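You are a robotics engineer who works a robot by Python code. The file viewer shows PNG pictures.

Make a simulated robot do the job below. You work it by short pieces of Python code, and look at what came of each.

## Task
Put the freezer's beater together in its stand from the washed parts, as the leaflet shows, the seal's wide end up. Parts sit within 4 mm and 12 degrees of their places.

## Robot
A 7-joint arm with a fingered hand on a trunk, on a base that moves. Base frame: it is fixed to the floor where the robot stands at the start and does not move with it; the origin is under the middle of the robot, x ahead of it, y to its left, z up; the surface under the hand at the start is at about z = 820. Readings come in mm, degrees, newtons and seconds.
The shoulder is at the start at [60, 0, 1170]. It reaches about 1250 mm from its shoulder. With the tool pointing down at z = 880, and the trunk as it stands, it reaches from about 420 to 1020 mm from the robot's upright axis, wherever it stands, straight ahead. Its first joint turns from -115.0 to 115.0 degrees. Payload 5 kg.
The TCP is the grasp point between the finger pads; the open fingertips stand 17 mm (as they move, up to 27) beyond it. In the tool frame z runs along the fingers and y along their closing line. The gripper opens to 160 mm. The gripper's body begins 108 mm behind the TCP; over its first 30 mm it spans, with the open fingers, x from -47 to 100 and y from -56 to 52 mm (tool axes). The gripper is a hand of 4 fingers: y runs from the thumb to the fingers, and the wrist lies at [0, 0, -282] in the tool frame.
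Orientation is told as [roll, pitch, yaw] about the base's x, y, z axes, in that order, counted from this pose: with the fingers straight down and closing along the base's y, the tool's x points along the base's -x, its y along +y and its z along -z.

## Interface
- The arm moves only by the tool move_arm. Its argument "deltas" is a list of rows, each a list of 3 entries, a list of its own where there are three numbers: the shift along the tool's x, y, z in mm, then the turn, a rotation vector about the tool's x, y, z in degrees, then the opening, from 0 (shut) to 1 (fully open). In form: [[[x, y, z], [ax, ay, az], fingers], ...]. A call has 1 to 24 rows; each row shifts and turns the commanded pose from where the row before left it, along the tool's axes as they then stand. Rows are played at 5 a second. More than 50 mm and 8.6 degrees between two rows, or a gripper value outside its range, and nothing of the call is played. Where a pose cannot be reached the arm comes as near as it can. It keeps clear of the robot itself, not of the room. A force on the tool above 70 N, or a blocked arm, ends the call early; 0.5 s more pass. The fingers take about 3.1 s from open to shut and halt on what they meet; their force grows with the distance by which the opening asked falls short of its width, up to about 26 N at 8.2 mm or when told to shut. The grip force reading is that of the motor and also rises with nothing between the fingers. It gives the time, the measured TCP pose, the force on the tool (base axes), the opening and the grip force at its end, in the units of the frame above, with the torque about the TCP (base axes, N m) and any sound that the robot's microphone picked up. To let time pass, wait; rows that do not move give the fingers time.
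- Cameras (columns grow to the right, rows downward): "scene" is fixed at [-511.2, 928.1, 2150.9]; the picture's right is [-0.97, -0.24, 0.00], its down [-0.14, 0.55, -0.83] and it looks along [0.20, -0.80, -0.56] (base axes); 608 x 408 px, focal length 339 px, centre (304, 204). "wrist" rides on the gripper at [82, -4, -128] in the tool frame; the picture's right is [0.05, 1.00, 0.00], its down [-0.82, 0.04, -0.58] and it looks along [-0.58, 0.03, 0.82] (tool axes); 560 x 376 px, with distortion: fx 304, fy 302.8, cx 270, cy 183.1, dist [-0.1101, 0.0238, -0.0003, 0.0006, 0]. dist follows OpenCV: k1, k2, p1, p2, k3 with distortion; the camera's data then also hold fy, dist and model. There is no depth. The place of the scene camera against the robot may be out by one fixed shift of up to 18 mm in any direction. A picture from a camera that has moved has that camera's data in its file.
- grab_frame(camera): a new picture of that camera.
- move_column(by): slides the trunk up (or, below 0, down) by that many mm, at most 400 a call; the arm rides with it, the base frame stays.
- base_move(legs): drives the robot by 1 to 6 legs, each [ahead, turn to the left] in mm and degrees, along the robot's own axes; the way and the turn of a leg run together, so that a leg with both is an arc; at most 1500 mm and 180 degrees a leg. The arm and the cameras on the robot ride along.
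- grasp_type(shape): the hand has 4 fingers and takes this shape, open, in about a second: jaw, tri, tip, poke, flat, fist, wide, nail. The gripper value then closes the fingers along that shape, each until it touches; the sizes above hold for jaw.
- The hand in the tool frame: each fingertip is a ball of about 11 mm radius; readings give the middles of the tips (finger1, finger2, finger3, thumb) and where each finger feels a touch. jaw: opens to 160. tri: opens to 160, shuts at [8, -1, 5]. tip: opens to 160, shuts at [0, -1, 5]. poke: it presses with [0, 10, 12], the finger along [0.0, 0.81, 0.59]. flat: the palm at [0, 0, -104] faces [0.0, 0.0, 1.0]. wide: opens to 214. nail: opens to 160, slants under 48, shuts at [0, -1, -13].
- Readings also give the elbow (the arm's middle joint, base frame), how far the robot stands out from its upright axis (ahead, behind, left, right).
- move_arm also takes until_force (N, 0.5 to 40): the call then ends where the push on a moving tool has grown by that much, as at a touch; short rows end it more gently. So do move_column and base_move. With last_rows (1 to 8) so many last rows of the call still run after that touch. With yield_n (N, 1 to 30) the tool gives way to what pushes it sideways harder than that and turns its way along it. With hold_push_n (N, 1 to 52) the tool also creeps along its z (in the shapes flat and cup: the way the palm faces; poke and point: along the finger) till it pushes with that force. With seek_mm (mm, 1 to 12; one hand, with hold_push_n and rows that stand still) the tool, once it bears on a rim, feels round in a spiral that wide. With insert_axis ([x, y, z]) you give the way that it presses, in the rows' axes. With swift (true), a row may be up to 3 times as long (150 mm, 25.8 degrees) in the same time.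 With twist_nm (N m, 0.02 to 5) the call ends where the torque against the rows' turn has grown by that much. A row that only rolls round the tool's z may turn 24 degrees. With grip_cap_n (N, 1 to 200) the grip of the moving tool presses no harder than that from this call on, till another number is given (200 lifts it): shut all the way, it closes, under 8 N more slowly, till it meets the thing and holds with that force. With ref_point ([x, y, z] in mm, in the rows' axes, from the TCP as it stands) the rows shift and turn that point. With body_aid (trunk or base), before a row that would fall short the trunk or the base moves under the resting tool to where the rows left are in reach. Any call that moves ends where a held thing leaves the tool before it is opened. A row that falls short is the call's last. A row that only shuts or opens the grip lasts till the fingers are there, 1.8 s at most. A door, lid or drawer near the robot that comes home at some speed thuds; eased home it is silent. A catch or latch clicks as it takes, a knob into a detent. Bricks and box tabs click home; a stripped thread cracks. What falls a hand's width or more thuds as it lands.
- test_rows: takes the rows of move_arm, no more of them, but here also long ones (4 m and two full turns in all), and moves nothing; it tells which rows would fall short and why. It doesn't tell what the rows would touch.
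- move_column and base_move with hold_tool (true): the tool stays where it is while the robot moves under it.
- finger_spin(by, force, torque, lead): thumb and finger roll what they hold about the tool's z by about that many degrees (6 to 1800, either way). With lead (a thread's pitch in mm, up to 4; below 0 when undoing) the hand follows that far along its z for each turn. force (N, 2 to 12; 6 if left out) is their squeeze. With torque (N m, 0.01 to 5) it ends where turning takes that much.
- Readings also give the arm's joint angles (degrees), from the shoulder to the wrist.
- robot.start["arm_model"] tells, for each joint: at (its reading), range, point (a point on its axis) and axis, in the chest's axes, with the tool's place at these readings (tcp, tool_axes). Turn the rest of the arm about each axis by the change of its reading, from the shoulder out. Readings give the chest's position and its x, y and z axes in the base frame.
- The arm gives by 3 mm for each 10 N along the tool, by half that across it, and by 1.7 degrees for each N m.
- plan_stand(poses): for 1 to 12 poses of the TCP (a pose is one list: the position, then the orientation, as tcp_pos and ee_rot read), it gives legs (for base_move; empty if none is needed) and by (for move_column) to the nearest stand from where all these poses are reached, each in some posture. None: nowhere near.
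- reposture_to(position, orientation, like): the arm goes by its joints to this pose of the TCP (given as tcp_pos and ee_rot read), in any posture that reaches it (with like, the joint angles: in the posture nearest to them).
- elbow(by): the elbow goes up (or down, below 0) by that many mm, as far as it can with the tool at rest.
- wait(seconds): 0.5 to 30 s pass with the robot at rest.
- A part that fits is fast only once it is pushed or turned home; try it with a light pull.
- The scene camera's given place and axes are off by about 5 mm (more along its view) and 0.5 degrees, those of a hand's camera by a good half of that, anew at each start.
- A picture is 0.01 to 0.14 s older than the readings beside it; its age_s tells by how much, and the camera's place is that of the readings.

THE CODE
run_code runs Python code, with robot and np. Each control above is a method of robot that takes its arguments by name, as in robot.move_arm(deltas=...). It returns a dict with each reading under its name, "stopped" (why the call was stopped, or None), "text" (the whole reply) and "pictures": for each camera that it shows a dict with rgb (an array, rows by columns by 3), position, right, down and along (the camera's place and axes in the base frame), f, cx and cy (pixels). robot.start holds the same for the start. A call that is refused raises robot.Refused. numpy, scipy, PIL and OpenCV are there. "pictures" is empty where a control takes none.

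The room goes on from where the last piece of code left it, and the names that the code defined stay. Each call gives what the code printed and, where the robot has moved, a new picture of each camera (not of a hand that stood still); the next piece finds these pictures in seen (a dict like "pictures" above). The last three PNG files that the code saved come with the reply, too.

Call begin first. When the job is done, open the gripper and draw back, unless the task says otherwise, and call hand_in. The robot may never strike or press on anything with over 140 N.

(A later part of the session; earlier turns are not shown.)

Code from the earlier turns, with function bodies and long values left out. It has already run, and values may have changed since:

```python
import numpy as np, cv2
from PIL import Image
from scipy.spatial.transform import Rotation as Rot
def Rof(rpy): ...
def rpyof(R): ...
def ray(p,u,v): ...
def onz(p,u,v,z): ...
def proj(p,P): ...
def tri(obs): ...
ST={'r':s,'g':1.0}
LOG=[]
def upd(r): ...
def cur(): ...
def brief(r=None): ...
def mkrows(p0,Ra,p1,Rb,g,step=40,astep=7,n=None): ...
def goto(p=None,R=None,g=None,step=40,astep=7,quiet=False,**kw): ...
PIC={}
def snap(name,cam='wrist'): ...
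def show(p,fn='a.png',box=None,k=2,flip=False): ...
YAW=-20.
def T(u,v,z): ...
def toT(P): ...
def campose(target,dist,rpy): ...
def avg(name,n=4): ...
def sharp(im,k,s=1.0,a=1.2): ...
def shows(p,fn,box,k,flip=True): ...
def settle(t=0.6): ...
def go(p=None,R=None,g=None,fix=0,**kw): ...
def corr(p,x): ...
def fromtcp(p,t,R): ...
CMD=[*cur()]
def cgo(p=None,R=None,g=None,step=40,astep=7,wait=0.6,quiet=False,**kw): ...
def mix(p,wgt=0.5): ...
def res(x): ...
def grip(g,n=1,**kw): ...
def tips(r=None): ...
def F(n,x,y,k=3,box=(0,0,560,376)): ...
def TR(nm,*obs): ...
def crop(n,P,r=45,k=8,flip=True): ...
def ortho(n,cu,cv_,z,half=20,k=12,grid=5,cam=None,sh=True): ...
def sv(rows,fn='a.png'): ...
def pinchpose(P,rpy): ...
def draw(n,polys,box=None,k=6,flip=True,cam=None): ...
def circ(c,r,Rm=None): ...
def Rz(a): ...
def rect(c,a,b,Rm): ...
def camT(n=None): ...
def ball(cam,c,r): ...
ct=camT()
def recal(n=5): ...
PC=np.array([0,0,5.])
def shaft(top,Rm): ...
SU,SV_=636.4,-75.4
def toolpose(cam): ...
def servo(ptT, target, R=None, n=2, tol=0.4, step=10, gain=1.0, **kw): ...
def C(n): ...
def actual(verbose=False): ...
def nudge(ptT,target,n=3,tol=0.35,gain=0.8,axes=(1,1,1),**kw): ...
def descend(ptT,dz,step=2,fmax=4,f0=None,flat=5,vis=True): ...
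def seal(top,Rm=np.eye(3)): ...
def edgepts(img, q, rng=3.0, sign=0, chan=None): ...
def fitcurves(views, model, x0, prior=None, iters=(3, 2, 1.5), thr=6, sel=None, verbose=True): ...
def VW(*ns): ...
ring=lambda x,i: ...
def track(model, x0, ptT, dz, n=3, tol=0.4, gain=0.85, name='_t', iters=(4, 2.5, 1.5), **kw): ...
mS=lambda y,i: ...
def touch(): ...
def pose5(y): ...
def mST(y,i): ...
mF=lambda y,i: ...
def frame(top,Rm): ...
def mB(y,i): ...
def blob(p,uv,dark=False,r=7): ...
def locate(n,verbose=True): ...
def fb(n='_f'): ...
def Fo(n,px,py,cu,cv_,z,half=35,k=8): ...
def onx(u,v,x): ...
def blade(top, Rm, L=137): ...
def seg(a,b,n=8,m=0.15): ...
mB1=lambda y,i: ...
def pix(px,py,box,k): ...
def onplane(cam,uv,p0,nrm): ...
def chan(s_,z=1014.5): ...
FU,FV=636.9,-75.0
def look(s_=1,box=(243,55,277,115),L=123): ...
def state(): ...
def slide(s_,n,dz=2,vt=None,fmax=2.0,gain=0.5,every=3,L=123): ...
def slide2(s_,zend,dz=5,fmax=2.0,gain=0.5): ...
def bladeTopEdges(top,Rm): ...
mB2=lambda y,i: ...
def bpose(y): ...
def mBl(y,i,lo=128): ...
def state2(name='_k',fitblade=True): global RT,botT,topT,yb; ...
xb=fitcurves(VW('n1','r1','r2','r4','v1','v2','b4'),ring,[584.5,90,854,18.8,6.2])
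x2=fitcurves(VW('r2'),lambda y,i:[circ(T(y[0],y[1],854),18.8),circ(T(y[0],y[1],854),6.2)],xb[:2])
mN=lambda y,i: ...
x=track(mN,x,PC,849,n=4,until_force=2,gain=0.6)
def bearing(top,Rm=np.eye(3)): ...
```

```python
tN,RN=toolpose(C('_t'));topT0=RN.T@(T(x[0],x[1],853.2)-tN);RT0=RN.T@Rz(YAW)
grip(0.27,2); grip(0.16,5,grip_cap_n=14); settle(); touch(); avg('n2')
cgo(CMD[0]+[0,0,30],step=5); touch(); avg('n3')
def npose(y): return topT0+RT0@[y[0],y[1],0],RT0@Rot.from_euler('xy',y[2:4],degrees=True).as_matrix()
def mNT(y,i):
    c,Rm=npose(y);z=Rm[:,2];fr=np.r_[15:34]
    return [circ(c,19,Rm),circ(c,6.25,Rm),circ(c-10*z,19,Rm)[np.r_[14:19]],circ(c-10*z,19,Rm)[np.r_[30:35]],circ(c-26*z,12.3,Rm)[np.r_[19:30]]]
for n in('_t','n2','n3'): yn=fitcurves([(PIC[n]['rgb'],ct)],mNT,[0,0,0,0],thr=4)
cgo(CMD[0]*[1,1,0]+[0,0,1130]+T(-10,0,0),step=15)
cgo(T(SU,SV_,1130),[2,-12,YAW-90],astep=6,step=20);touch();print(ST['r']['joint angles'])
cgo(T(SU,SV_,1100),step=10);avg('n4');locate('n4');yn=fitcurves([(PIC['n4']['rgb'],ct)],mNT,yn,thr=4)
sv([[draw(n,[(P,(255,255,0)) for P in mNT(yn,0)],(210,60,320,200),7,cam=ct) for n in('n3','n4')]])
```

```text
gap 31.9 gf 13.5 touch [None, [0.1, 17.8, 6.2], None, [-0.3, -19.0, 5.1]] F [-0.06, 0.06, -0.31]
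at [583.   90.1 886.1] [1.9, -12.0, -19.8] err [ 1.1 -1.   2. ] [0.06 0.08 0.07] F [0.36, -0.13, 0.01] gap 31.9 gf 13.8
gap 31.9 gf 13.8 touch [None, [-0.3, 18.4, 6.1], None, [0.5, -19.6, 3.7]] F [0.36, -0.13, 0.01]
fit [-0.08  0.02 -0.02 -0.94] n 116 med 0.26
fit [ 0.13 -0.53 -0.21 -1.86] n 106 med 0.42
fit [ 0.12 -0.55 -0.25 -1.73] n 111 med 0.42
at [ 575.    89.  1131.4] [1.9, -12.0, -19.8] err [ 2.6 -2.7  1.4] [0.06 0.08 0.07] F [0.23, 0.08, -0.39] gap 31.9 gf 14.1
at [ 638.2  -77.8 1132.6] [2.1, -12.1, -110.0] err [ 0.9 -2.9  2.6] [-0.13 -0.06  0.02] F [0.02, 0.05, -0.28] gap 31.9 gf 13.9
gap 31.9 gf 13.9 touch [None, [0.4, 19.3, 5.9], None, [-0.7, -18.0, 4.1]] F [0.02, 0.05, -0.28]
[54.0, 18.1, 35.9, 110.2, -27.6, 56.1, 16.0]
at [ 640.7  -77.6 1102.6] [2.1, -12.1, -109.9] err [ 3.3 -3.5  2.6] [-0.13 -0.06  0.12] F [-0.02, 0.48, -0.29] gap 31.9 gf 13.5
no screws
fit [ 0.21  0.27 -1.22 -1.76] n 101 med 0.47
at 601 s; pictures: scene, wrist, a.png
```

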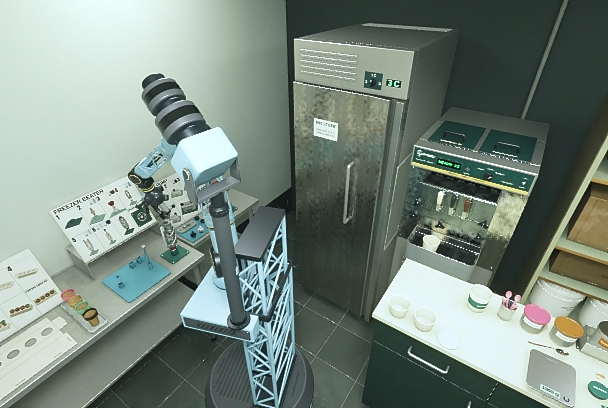

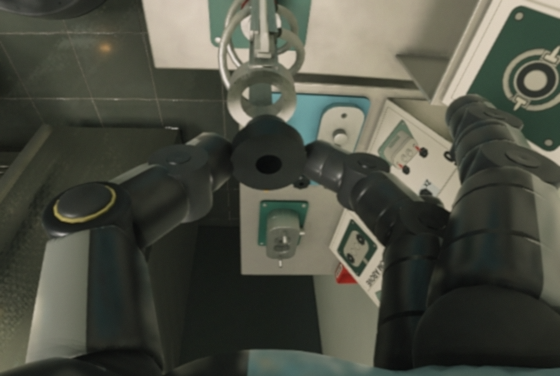

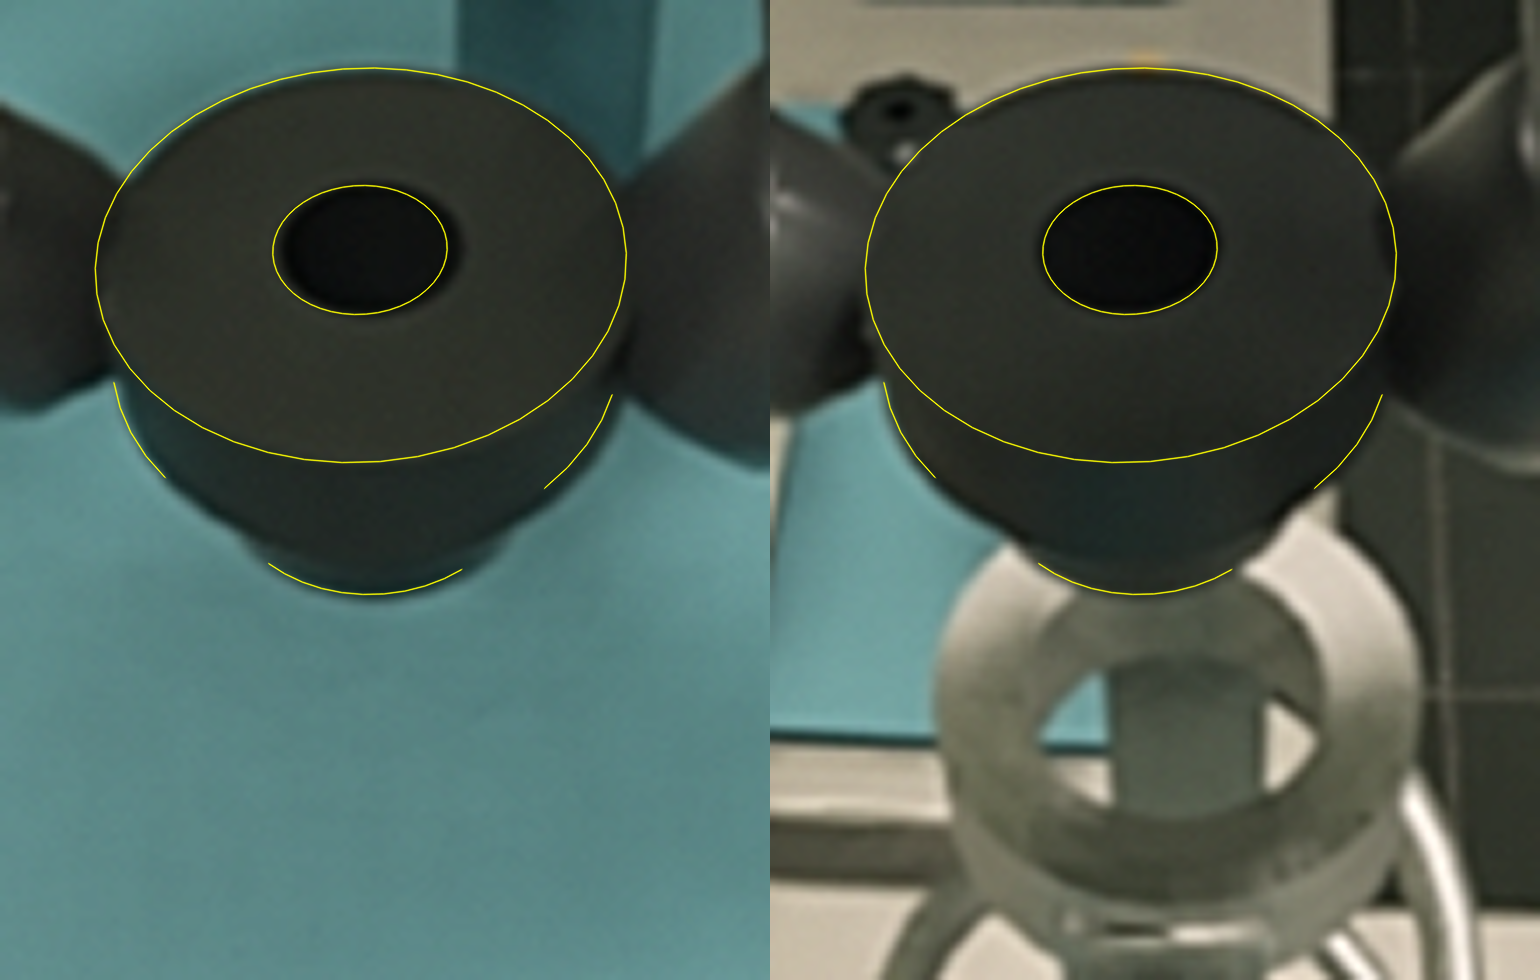

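```python
topT,RT=npose([yn[0],yn[1],yn[2],-0.8]);botT=topT-26*RT[:,2]
def ringarc(y,i):
    c=T(*y[:3]);Rm=Rz(YAW+90)
    return [circ(c,21.5,Rm)[np.r_[33:48,0:16]],circ(c,13,Rm)[np.r_[35:48,0:14]]]
def state3(name='_n'):
    avg(name,2);t,R=toolpose(C(name))
    rg=fitcurves(VW(name),ringarc,[FU,FV,1049.5],prior=[5,5,0.4],verbose=False,iters=(4,2.5,1.5))
    B=toT(t+R@botT)-rg
    print('ring',rg.round(1),'bot',B.round(1),'F',toT(ST['r'].get('mean force',ST['r']['contact_force'])).round(1),ST['r']['finger_gap']);ST['rg']=rg
    return B
B=state3()
cgo(CMD[0]+T(-B[0],-B[1],8-B[2]),quiet=True,step=3,until_force=2);B=state3()
for i in range(3):
    cgo(CMD[0]+T(-0.5*B[0],-0.5*B[1],0.5*(3-B[2])),quiet=True,step=1);B=state3()
    if np.abs(B[:2]).max()<0.4: break
sv([[draw('_n',[(P,(255,0,0)) for P in ringarc(ST['rg'],0)],(210,60,320,200),7)]])
```

```text
ring [ 636.6  -75.5 1049.5] bot [ 2.9 -3.3 26.2] F [-0.2  0.4 -0.3] 31.9
ring [ 638.3  -75.3 1049.4] bot [-1.2  0.5  8.4] F [ 0.   0.5 -0.3] 31.9
ring [ 637.3  -75.7 1049.3] bot [-0.9  0.7  5. ] F [-0.2 -0.  -0.1] 31.9
ring [ 636.   -75.3 1049.4] bot [-0.2 -1.1  5.3] F [ 0.3  0.  -0.2] 32.4
ring [ 636.7  -75.7 1049.4] bot [ 0.4 -0.2  3.5] F [ 0.1 -0.2 -0. ] 32.4
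at 608 s; pictures: scene, wrist, a.png
```

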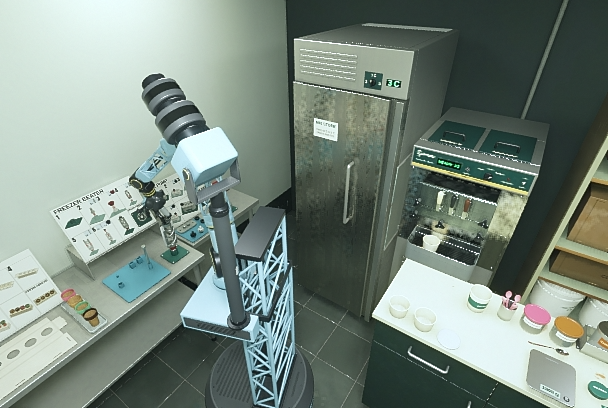

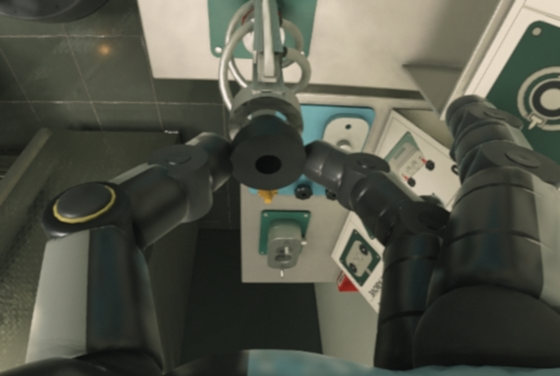

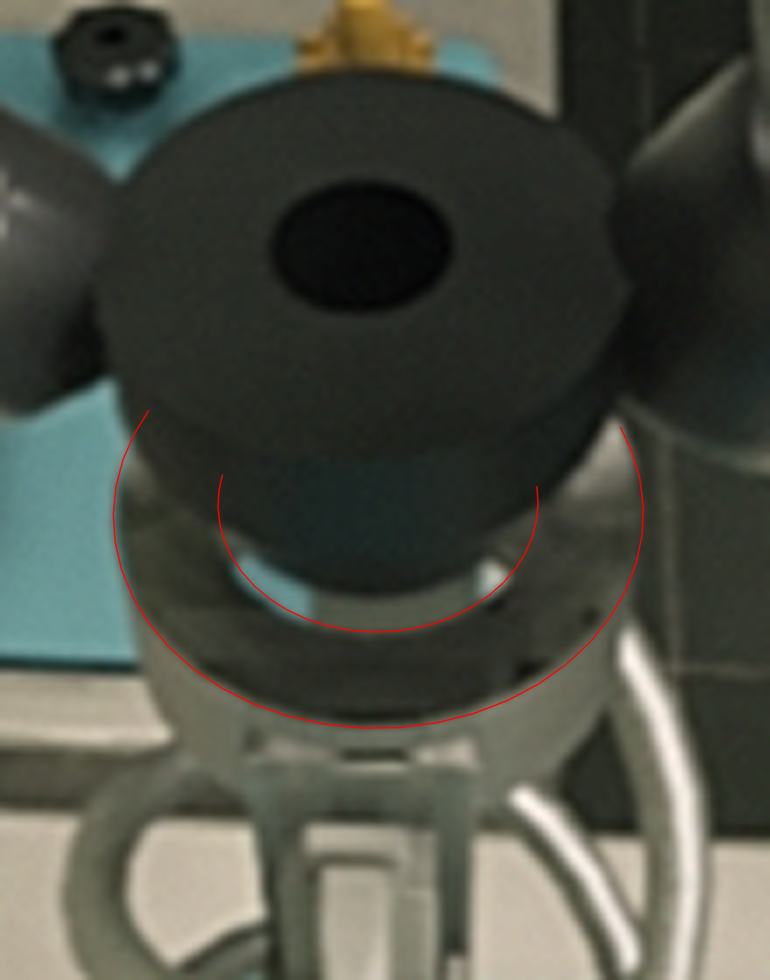

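```python
for i in range(14):
    c=-0.3*B[:2] if B[2]>-2 else [0,0]
    cgo(CMD[0]+T(c[0],c[1],-1.6),quiet=True,step=1,wait=0.5);B=state3()
    if ST['r']['stopped'] or ST['r']['mean force'][2]>2.0: break
touch()
sv([[sharp(PIC['_n']['rgb'][60:200,200:330],7)[::-1,::-1]]])
```

```text
ring [ 637.2  -75.4 1049.5] bot [-0.6  0.6  1. ] F [ 0.1  0.5 -0.4] 32.4
ring [ 636.9  -75.4 1049.4] bot [-0.4  1.   0.6] F [ 0.2  0.1 -0.2] 32.4
ring [ 637.   -75.3 1049.4] bot [-0.2  0.6 -1.8] F [ 0.1 -0.2 -0.4] 32.4
ring [ 638.   -74.1 1049.4] bot [-0.2 -0.7 -3. ] F [ 0.2 -0.6  1.4] 32.5
ring [ 637.6  -72.9 1049.4] bot [ 0.6 -2.6 -5.5] F [ 0.1 -0.5  2.1] 32.5
gap 32.5 gf 13.8 touch [None, [-0.1, 18.3, 5.4], None, [0.0, -18.1, 4.2]] F [-0.06, -0.48, 2.06]
at 615 s; pictures: scene, wrist, a.png
```

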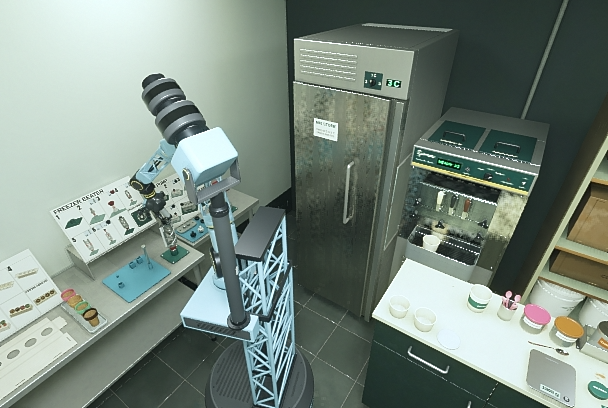

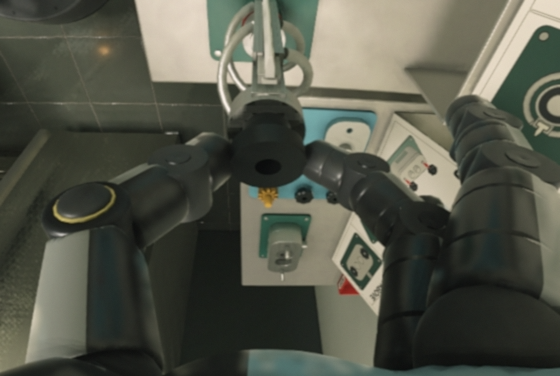

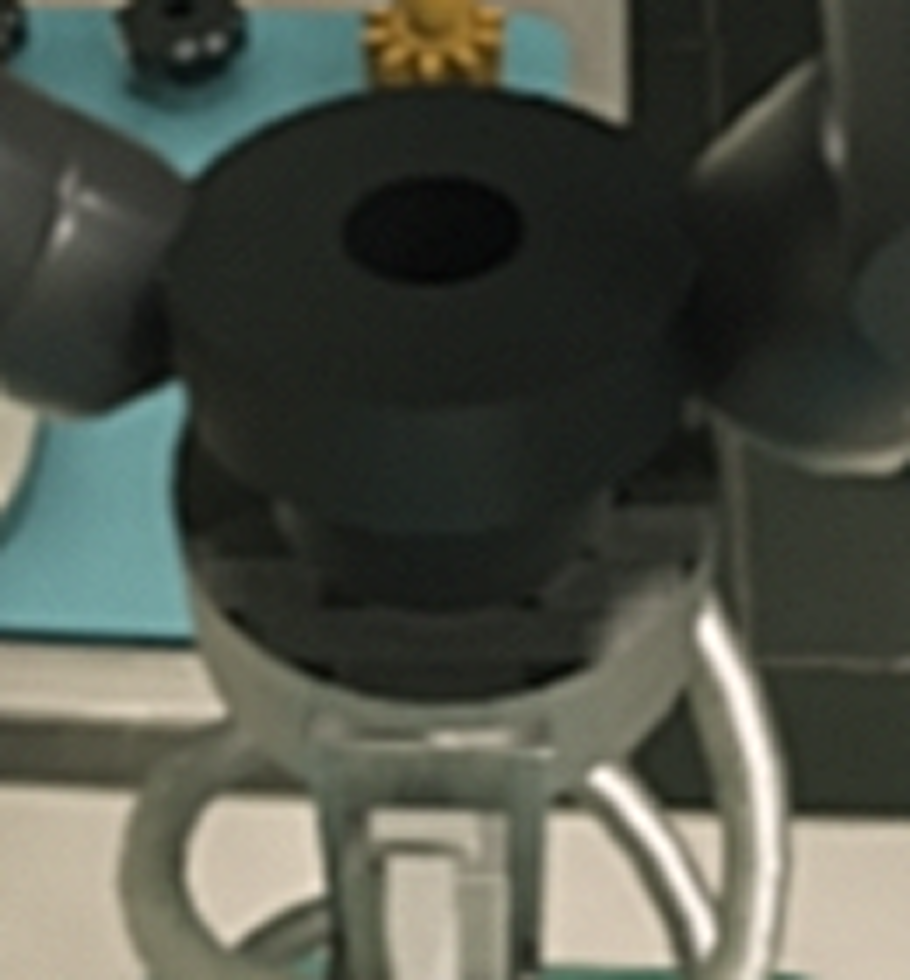

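```python
cgo(CMD[0]+[0,0,14],step=2);avg('n5')
def mNT2(y,i):
    c=topT0+RT0@[y[0],y[1],y[4]];Rm=RT0@Rot.from_euler('xy',y[2:4],degrees=True).as_matrix();z=Rm[:,2]
    return [circ(c,19,Rm),circ(c,6.25,Rm),circ(c-10*z,19,Rm)[np.r_[14:19]],circ(c-10*z,19,Rm)[np.r_[30:35]],circ(c-26*z,12.3,Rm)[np.r_[19:30]]]
y5=fitcurves([(PIC['n5']['rgb'],ct)],mNT2,[0.8,0.3,-1,9,0],prior=[3,3,3,20,0.5],thr=3,iters=(4,3,2,1.5))
sv([[draw('n5',[(P,(255,255,0)) for P in mNT2(y5,0)],(210,60,320,200),7,cam=ct),sharp(PIC['n5']['rgb'][60:200,210:320],7)[::-1,::-1]]])
```

```text
at [ 639.1  -73.3 1084.2] [2.1, -12.1, -109.9] err [ 3.7 -2.   1.2] [-0.13 -0.06  0.12] F [-0.01, 0.08, -0.15] gap 32.5 gf 13.9
fit [-1.33 -0.07 -1.62 -1.23  1.82] n 113 med 0.23
at 617 s; pictures: scene, wrist, a.png
```

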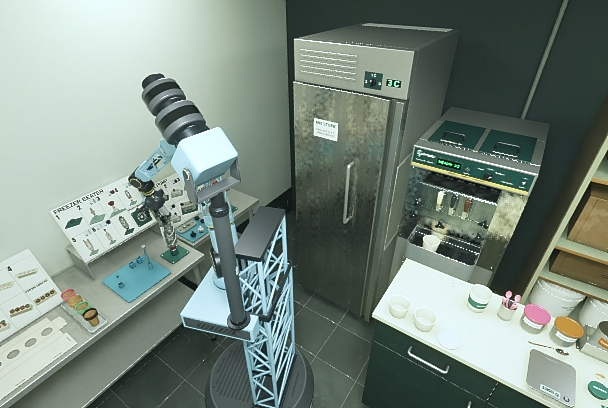

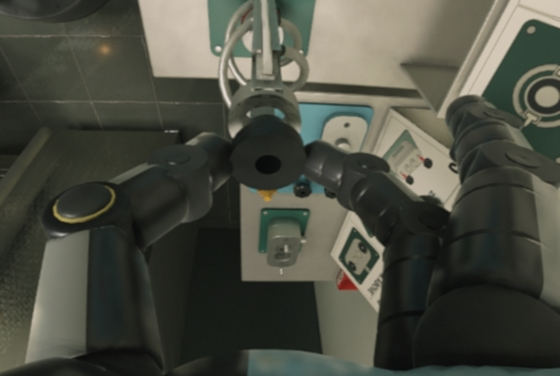

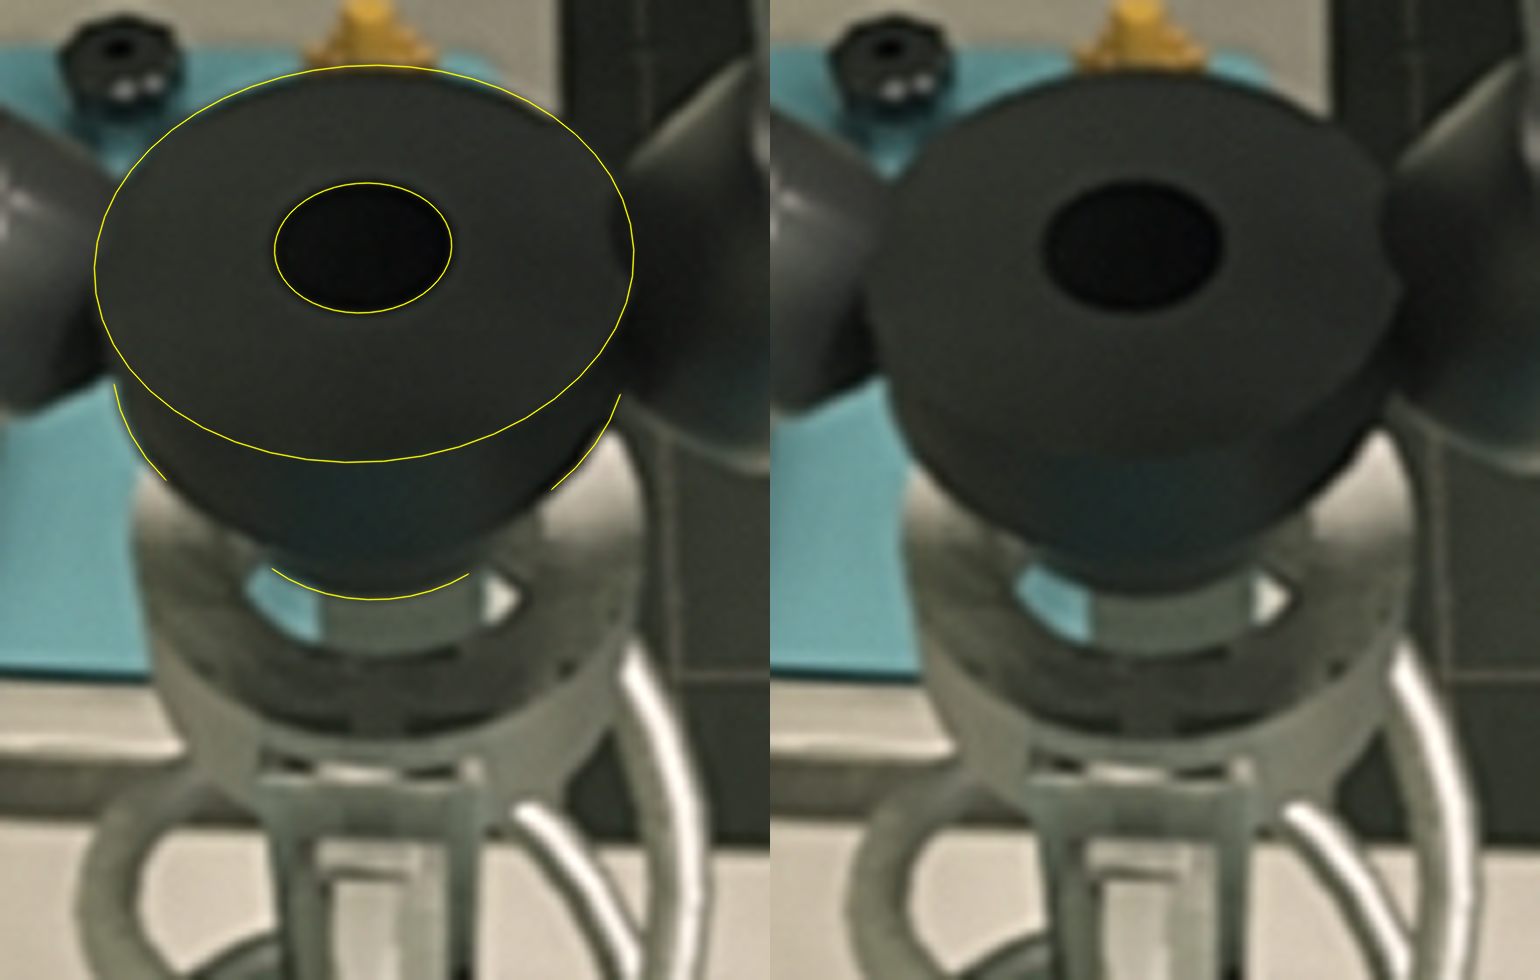

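```python
topT=topT0+RT0@[-1.33,-0.07,1.82];RT=RT0@Rot.from_euler('xy',[-1.4,-1.0],degrees=True).as_matrix();botT=topT-26*RT[:,2]
B=state3()
for i in range(4):
    cgo(CMD[0]+T(-0.55*B[0],-0.55*B[1],0.6*(2-B[2])),quiet=True,step=1);B=state3()
    if np.abs(B[:2]).max()<0.35 and B[2]<3.5: break
for i in range(16):
    c=-0.3*B[:2] if B[2]>-4 else [0,0]
    cgo(CMD[0]+T(c[0],c[1],-1.5),quiet=True,step=1,wait=0.5);B=state3()
    if ST['r']['stopped'] or ST['r']['mean force'][2]>1.3: break
touch()
sv([[sharp(PIC['_n']['rgb'][60:200,200:330],7)[::-1,::-1]]])
```

```text
ring [ 638.2  -75.8 1049.5] bot [ 0.6  2.6 10.1] F [-0.   0.1 -0.2] 32.5
ring [ 636.9  -75.1 1049.4] bot [0.4 0.8 5.9] F [-0.2  0.  -0.4] 32.5
ring [ 637.3  -74.9 1049.5] bot [0.7 0.5 3.8] F [ 0.1 -0.2 -0.2] 32.5
ring [ 637.9  -77.1 1049.3] bot [-0.9  1.2  2.8] F [-0.1  0.1 -0.1] 32.5
ring [ 637.4  -75.2 1049.5] bot [-0.8  1.3  1.7] F [-0.   0.2  0. ] 32.5
ring [ 637.6  -76.  1049.4] bot [-0.1  0.   1. ] F [ 0.3 -0.1 -0.2] 32.4
ring [ 637.3  -75.9 1049.4] bot [ 0.5 -0.4 -2.3] F [-0.   0.3 -0.4] 32.4
ring [ 636.5  -74.8 1049.4] bot [ 0.4 -1.2 -3.5] F [ 0.1  0.1 -0. ] 32.4
ring [ 636.4  -75.7 1048.8] bot [ 0.1 -0.2 -3.3] F [ 0.3 -0.3 -0.5] 32.4
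ring [ 637.3  -76.4 1047.8] bot [-0.3 -0.6 -4.7] F [ 0.   0.1 -0.2] 32.4
ring [ 638.   -75.  1049.1] bot [ 0.1 -0.5 -6.3] F [-0.1 -0.1  0.1] 32.4
ring [ 637.1  -75.  1049.4] bot [-0.3 -0.6 -7.6] F [-0.  -0.2 -0.3] 32.4
ring [ 637.3  -75.5 1049.5] bot [-0.  -0.9 -9.9] F [ 0.1 -0.3 -0.3] 32.4
ring [ 636.9  -73.9 1049.5] bot [ -0.2  -1.1 -11.9] F [ 0.2 -0.2  0. ] 32.4
ring [ 637.5  -73.7 1049.4] bot [ -0.   -1.  -13.2] F [ 0.3 -0.4  0. ] 32.4
ring [ 636.9  -73.7 1049.4] bot [ -0.1  -1.1 -14.2] F [ 0.1 -0.4  1. ] 32.4
ring [ 637.   -73.2 1049.4] bot [ -0.1  -1.5 -15.5] F [ 0.1 -0.1  2.8] 32.0
gap 32.0 gf 14.0 touch [None, [-0.5, 17.6, 5.9], None, [0.4, -19.5, 4.9]] F [0.07, -0.12, 2.85]
at 636 s; pictures: scene, wrist, a.png
```

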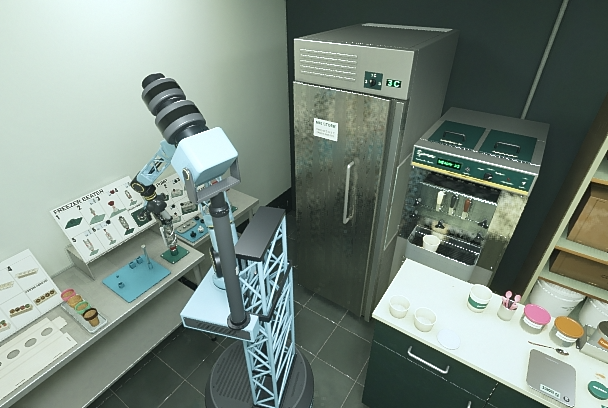

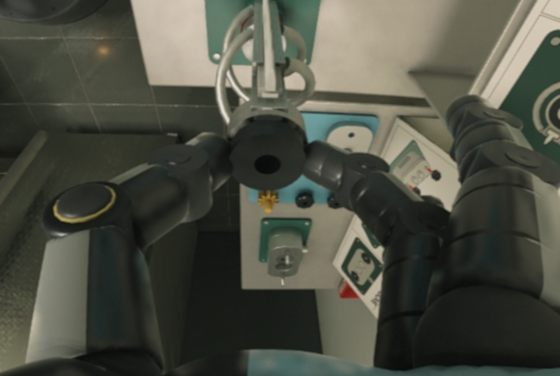

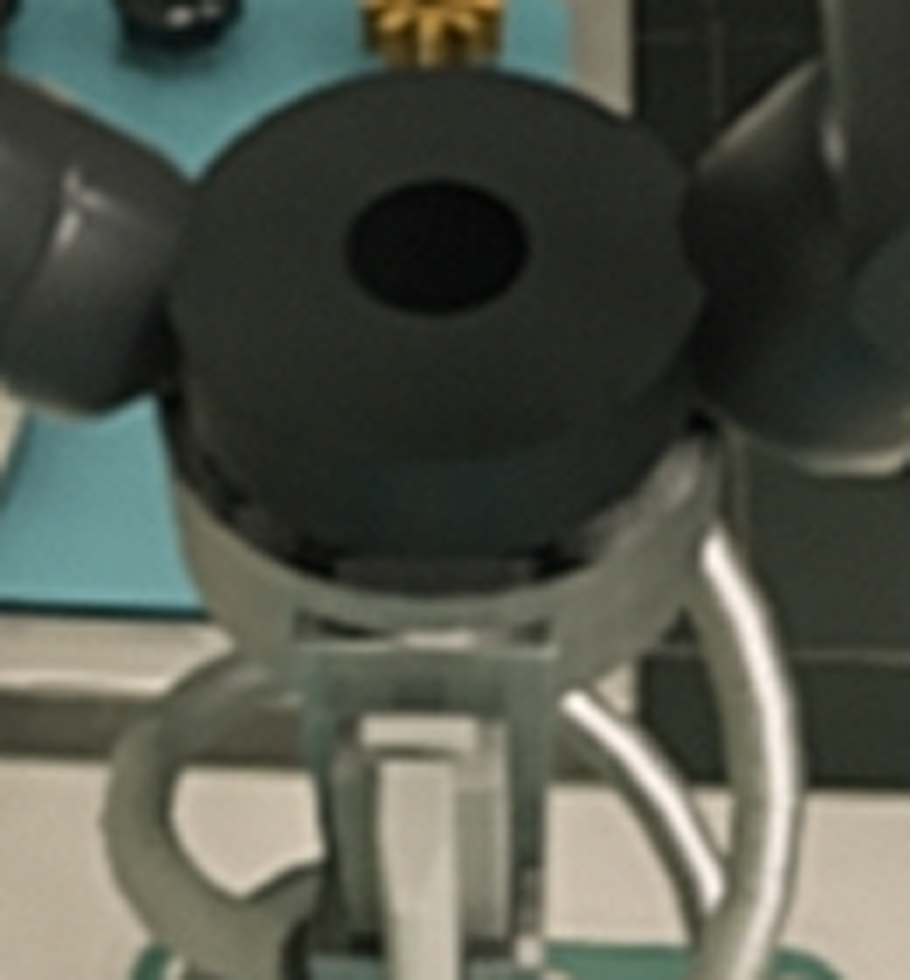

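```python
cgo(CMD[0]+[0,0,0.7],quiet=True)
grip(0.27,3);grip(0.4,2)
cgo(CMD[0]+[0,0,55],step=8);avg('p1');locate('p1')
cgo(T(SU,SV_,1115),[0,0,YAW-90]);avg('p2');locate('p2')
cgo(T(SU,SV_,1115),[0,0,YAW],astep=6);avg('p3');locate('p3')
cgo(T(SU-50,SV_,1115),[0,0,YAW]);avg('p4');locate('p4');recal(4)
xp=fitcurves(VW('p1','p2','p3','p4'),ring,[FU,FV,1059.5,19,6.25])
for n in('p2','p3','p4'): fitcurves(VW(n),lambda y,i:[circ(T(y[0],y[1],1059.5),19),circ(T(y[0],y[1],1059.5),6.25)],[FU,FV])
sv([[draw(n,bearing(T(*xp[:3]))[:3]+[(circ(T(xp[0],xp[1],1049.5),21.5),(255,0,0))],crop(n,T(FU,FV,1045),55)[1],6) for n in('p2','p3','p4')]])
```

```text
at [ 639.1  -75.5 1114.4] [2.1, -12.1, -109.9] err [ 4.3 -1.6  2.4] [-0.13 -0.06  0.12] F [0.24, -0.01, -0.22] gap 63.1 gf 0.1
no screws
at [ 640.2  -74.6 1115.7] [0.0, -0.2, -110.0] err [ 3.9 -0.6  0.7] [-0.19  0.07 -0.  ] F [-0.03, 0.32, -0.17] gap 63.1 gf 0.1
screws [0] [ 0.62 -0.52 -0.4   0.14  0.12  0.06] 0.1
at [ 640.2  -74.8 1118. ] [-0.1, 0.0, -20.2] err [ 3.8 -0.8  3. ] [-0.09  0.03 -0.2 ] F [-0.19, 0.14, -0.11] gap 63.1 gf 0.1
screws [3] [ 0.41 -0.54 -0.39  0.14  0.09  0.03] 0.09
at [ 589.6  -74.3 1118.1] [-0.2, -0.1, -20.2] err [ 3.4 -0.1  3.1] [-0.22 -0.03 -0.2 ] F [0.05, 0.26, 0.34] gap 63.1 gf 0.0
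screws [2, 3] [ 0.3  -0.21  0.    0.04  0.05  0.05] 0.09
recal [ 3.82 -0.77  2.31] [-0.16  0.   -0.07]
fit [ 636.61  -74.38 1061.19   18.68    6.27] n 352 med 0.56
fit [637.28 -74.67] n 92 med 0.32
fit [637.34 -74.32] n 87 med 0.29
fit [636.96 -73.88] n 93 med 0.1
at 650 s; pictures: scene, wrist, a.png
```

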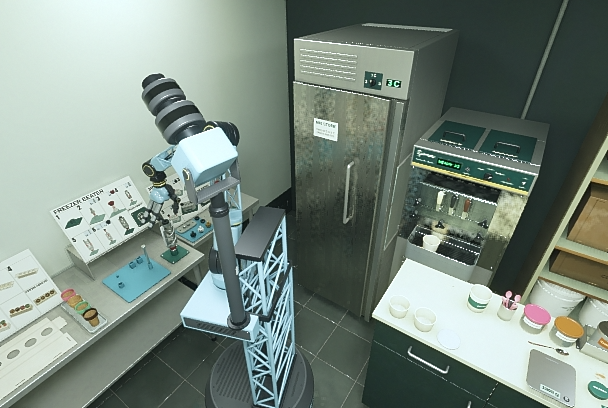

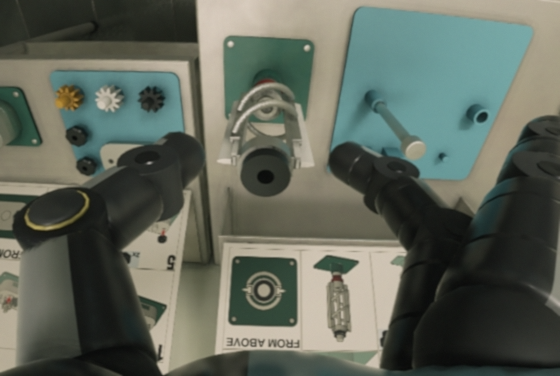

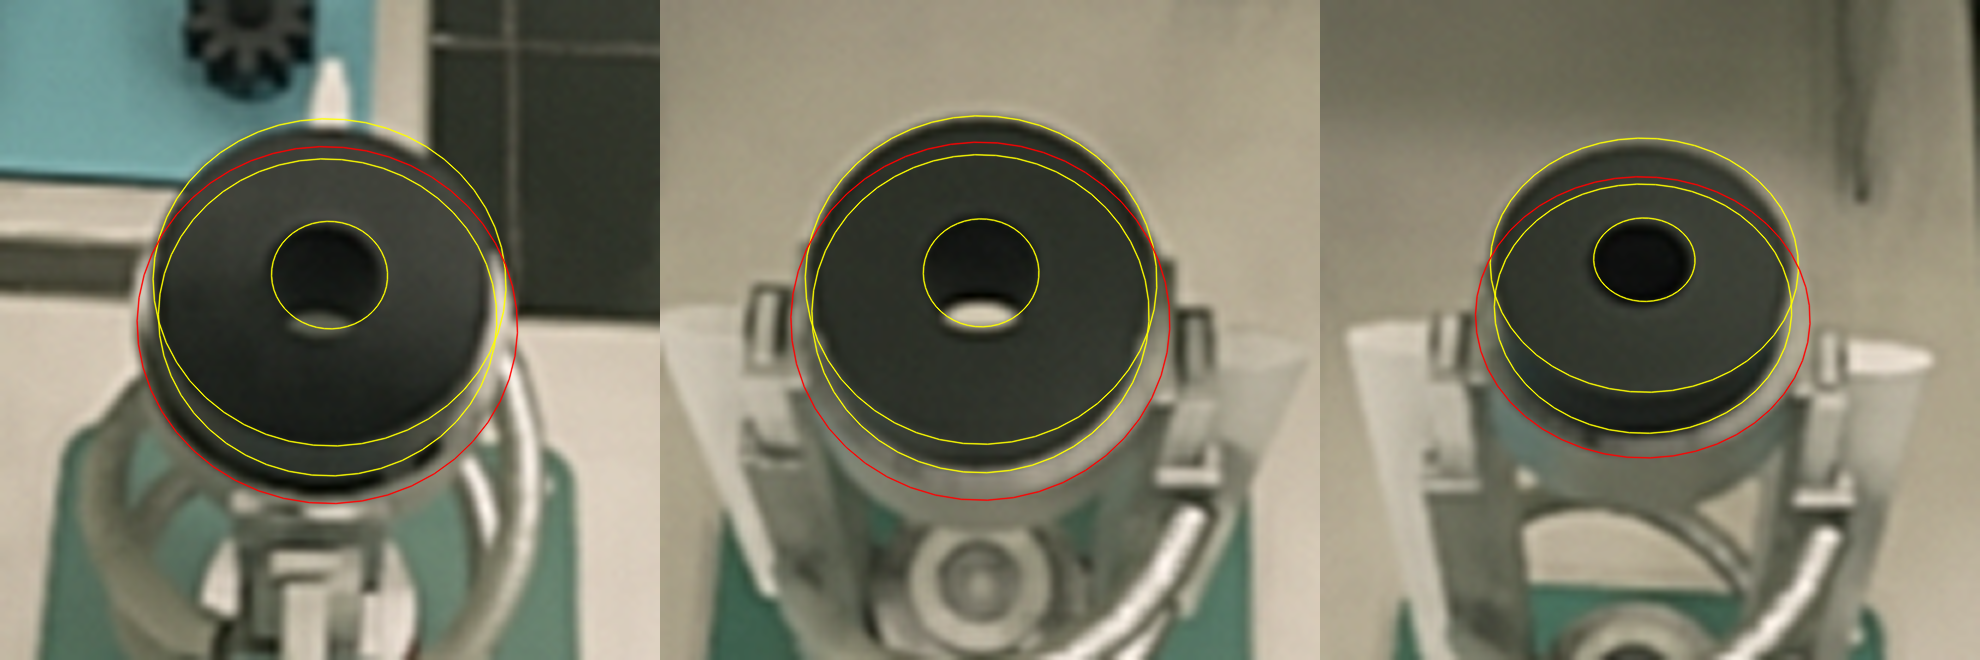

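```python
cgo(T(600,74,1115),quiet=True)
cgo(T(600,74,1040));avg('q1');locate('q1')
cgo(T(620,90,1115),quiet=True)
cgo(T(646.6,110,1110),[2.8,0,YAW-90],astep=6,g=0.25)
cgo(T(646.6,110,1035));avg('q2');locate('q2')
def cylsil(cam,a,b,r,n=20):
    ax=(b-a)/np.linalg.norm(b-a);d=a-cam['position'];d=d-ax*(d@ax);L=np.linalg.norm(d);d/=L;s_=np.cross(ax,d)
    return [seg(a+o,b+o,n,0.02) for o in [sg*s_*r*np.sqrt(1-r*r/L/L)-d*r*r/L for sg in(1,-1)]]
vs=VW('q1','q2','n1')
def mR(y,i):
    tp=T(y[0],y[1],y[2]);bt=T(y[3],y[4],830);P=lambda z:tp+(bt-tp)*(y[2]-z)/(y[2]-830)
    return cylsil(vs[i][1],P(950),P(875),y[5])+cylsil(vs[i][1],P(y[2]-2),P(y[2]-13),y[6],6)+[circ(tp-[0,0,0.5],y[6]-0.4)]
xr=fitcurves(vs,mR,[646.6,74,990,646.6,74,5.5,10.7],iters=(3,2,1.5))
sv([[draw(n,[(P,(255,255,0)) for P in mR(xr,i)]+[(circ(T(xr[0],xr[1],xr[2]-16),xr[6]),(255,0,0))],crop(n,T(646,74,945),95)[1],3.3) for i,n in enumerate(('q1','q2','n1'))]])
```

```text
at [ 597.1   74.5 1038. ] [-0.1, 0.0, -20.2] err [-2.5  1.5 -2. ] [ 0.06  0.03 -0.13] F [-0.04, -0.02, -0.28] gap 63.1 gf 0.1
screws [2, 3] [-0.56 -0.39 -0.48  0.1  -0.14  0.  ] 0.08
at [ 646.3  110.7 1111.9] [3.0, 0.2, -110.0] err [-0.   0.8  1.9] [ 0.12 -0.26 -0.  ] F [-0.01, 0.43, -0.14] gap 41.3 gf 0.2
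at [ 648.5  111.  1035.4] [2.9, 0.3, -110.1] err [2.2 0.3 0.4] [ 0.25 -0.2  -0.1 ] F [0.1, -0.27, 0.01] gap 41.3 gf 0.1
screws [0, 1, 2] [-0.3   0.2   0.37 -0.   -0.03 -0.01] 0.22
fit [645.25  73.81 989.83 647.16  72.8    5.84  10.88] n 265 med 0.33
at 660 s; pictures: scene, wrist, a.png
```

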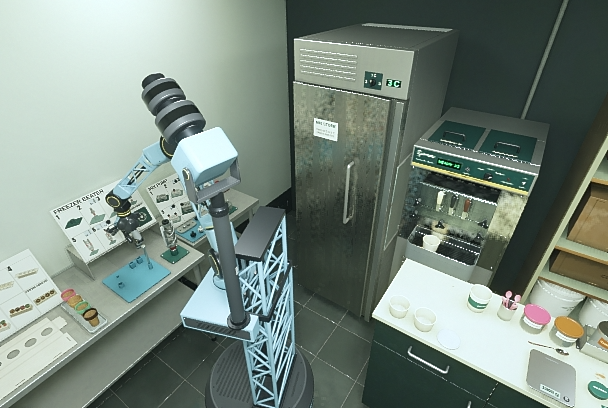

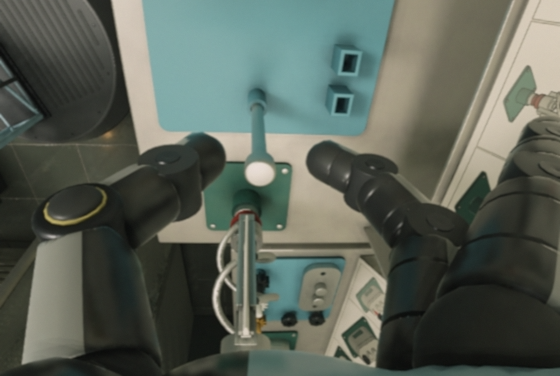

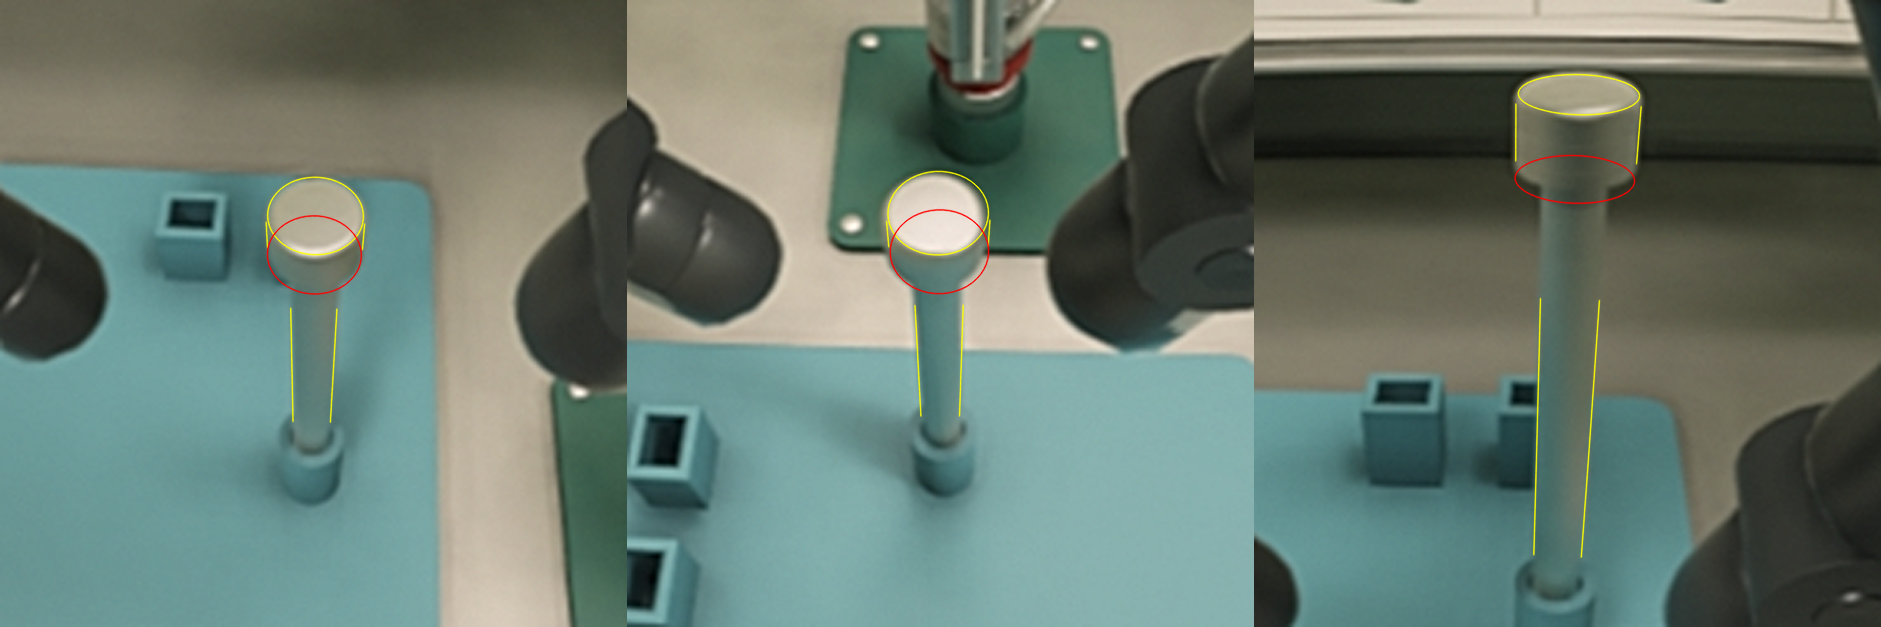

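```python
def mH(y,i):
    tp=T(y[0],y[1],990);cam=C('_t')
    return cylsil(cam,tp-[0,0,2],tp-[0,0,13],10.9,6)+[circ(tp-[0,0,0.5],10.5)]
x=track(mH,[645.5,73.8],PC,1005,n=1,until_force=2,iters=(3,2,1.5))
x=track(mH,x,PC,982,n=4,until_force=2,gain=0.6,iters=(3,2,1.5))
avg('q3');tQ,RQ=toolpose(C('q3'));topT0=RQ.T@(T(x[0],x[1],990)-tQ);RT0=RQ.T@Rz(YAW-90)
grip(0.17,2);grip(0.05,5,grip_cap_n=18);settle();touch();avg('q4')
cgo(CMD[0]+[0,0,50],step=3,until_force=5);touch();avg('q5')
def rod(tp,Rm,L=160):
    z=Rm[:,2];y=(255,255,0);return [(circ(tp,10.7,Rm),y),(circ(tp-16*z,10.9,Rm),y),(circ(tp-L*z,5.75,Rm),(0,255,255))]
sv([[draw(n,rod(topT0,RT0),(225,45,305,200),7,cam=ct) for n in('q3','q4','q5')]])
```

```text
part [646.45  74.71] left [ -1.64 -36.25 -25.03] F [0.1, -0.27, 0.01]
  part [647.18  75.03] left [ 3.11  0.7  -0.79] F [-0.01, 0.0, -0.02]
  part [647.21  74.96] left [  3.15   0.63 -23.79] F [-0.01, 0.0, -0.02]
  part [646.86  74.61] left [ 0.63 -0.27 -1.13] F [-0.16, -0.1, 0.06]
  part [646.62  74.64] left [-0.64  0.49 -0.42] F [-0.59, 0.03, 0.02]
  part [646.75  74.93] left [-0.2   1.62  1.7 ] F [0.1, 0.04, 0.19]
  part [647.01  74.37] left [-0.59 -0.94  0.27] F [0.27, 0.33, -0.1]
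gap 18.7 gf 17.9 touch [None, [-0.9, 10.6, 5.3], None, [-1.9, -11.2, 3.9]] F [0.09, 0.14, -0.09]
at [ 647.6   76.  1036.1] [2.9, 0.3, -110.1] err [-0.2  0.6 -0.2] [ 0.25 -0.2  -0.1 ] F [0.13, 0.02, -1.67] gap 18.7 gf 17.9
gap 18.7 gf 17.9 touch [None, [-1.8, 10.8, 4.5], None, [-1.5, -11.6, 4.2]] F [0.13, 0.02, -1.67]
at 677 s; pictures: scene, wrist, a.png
```

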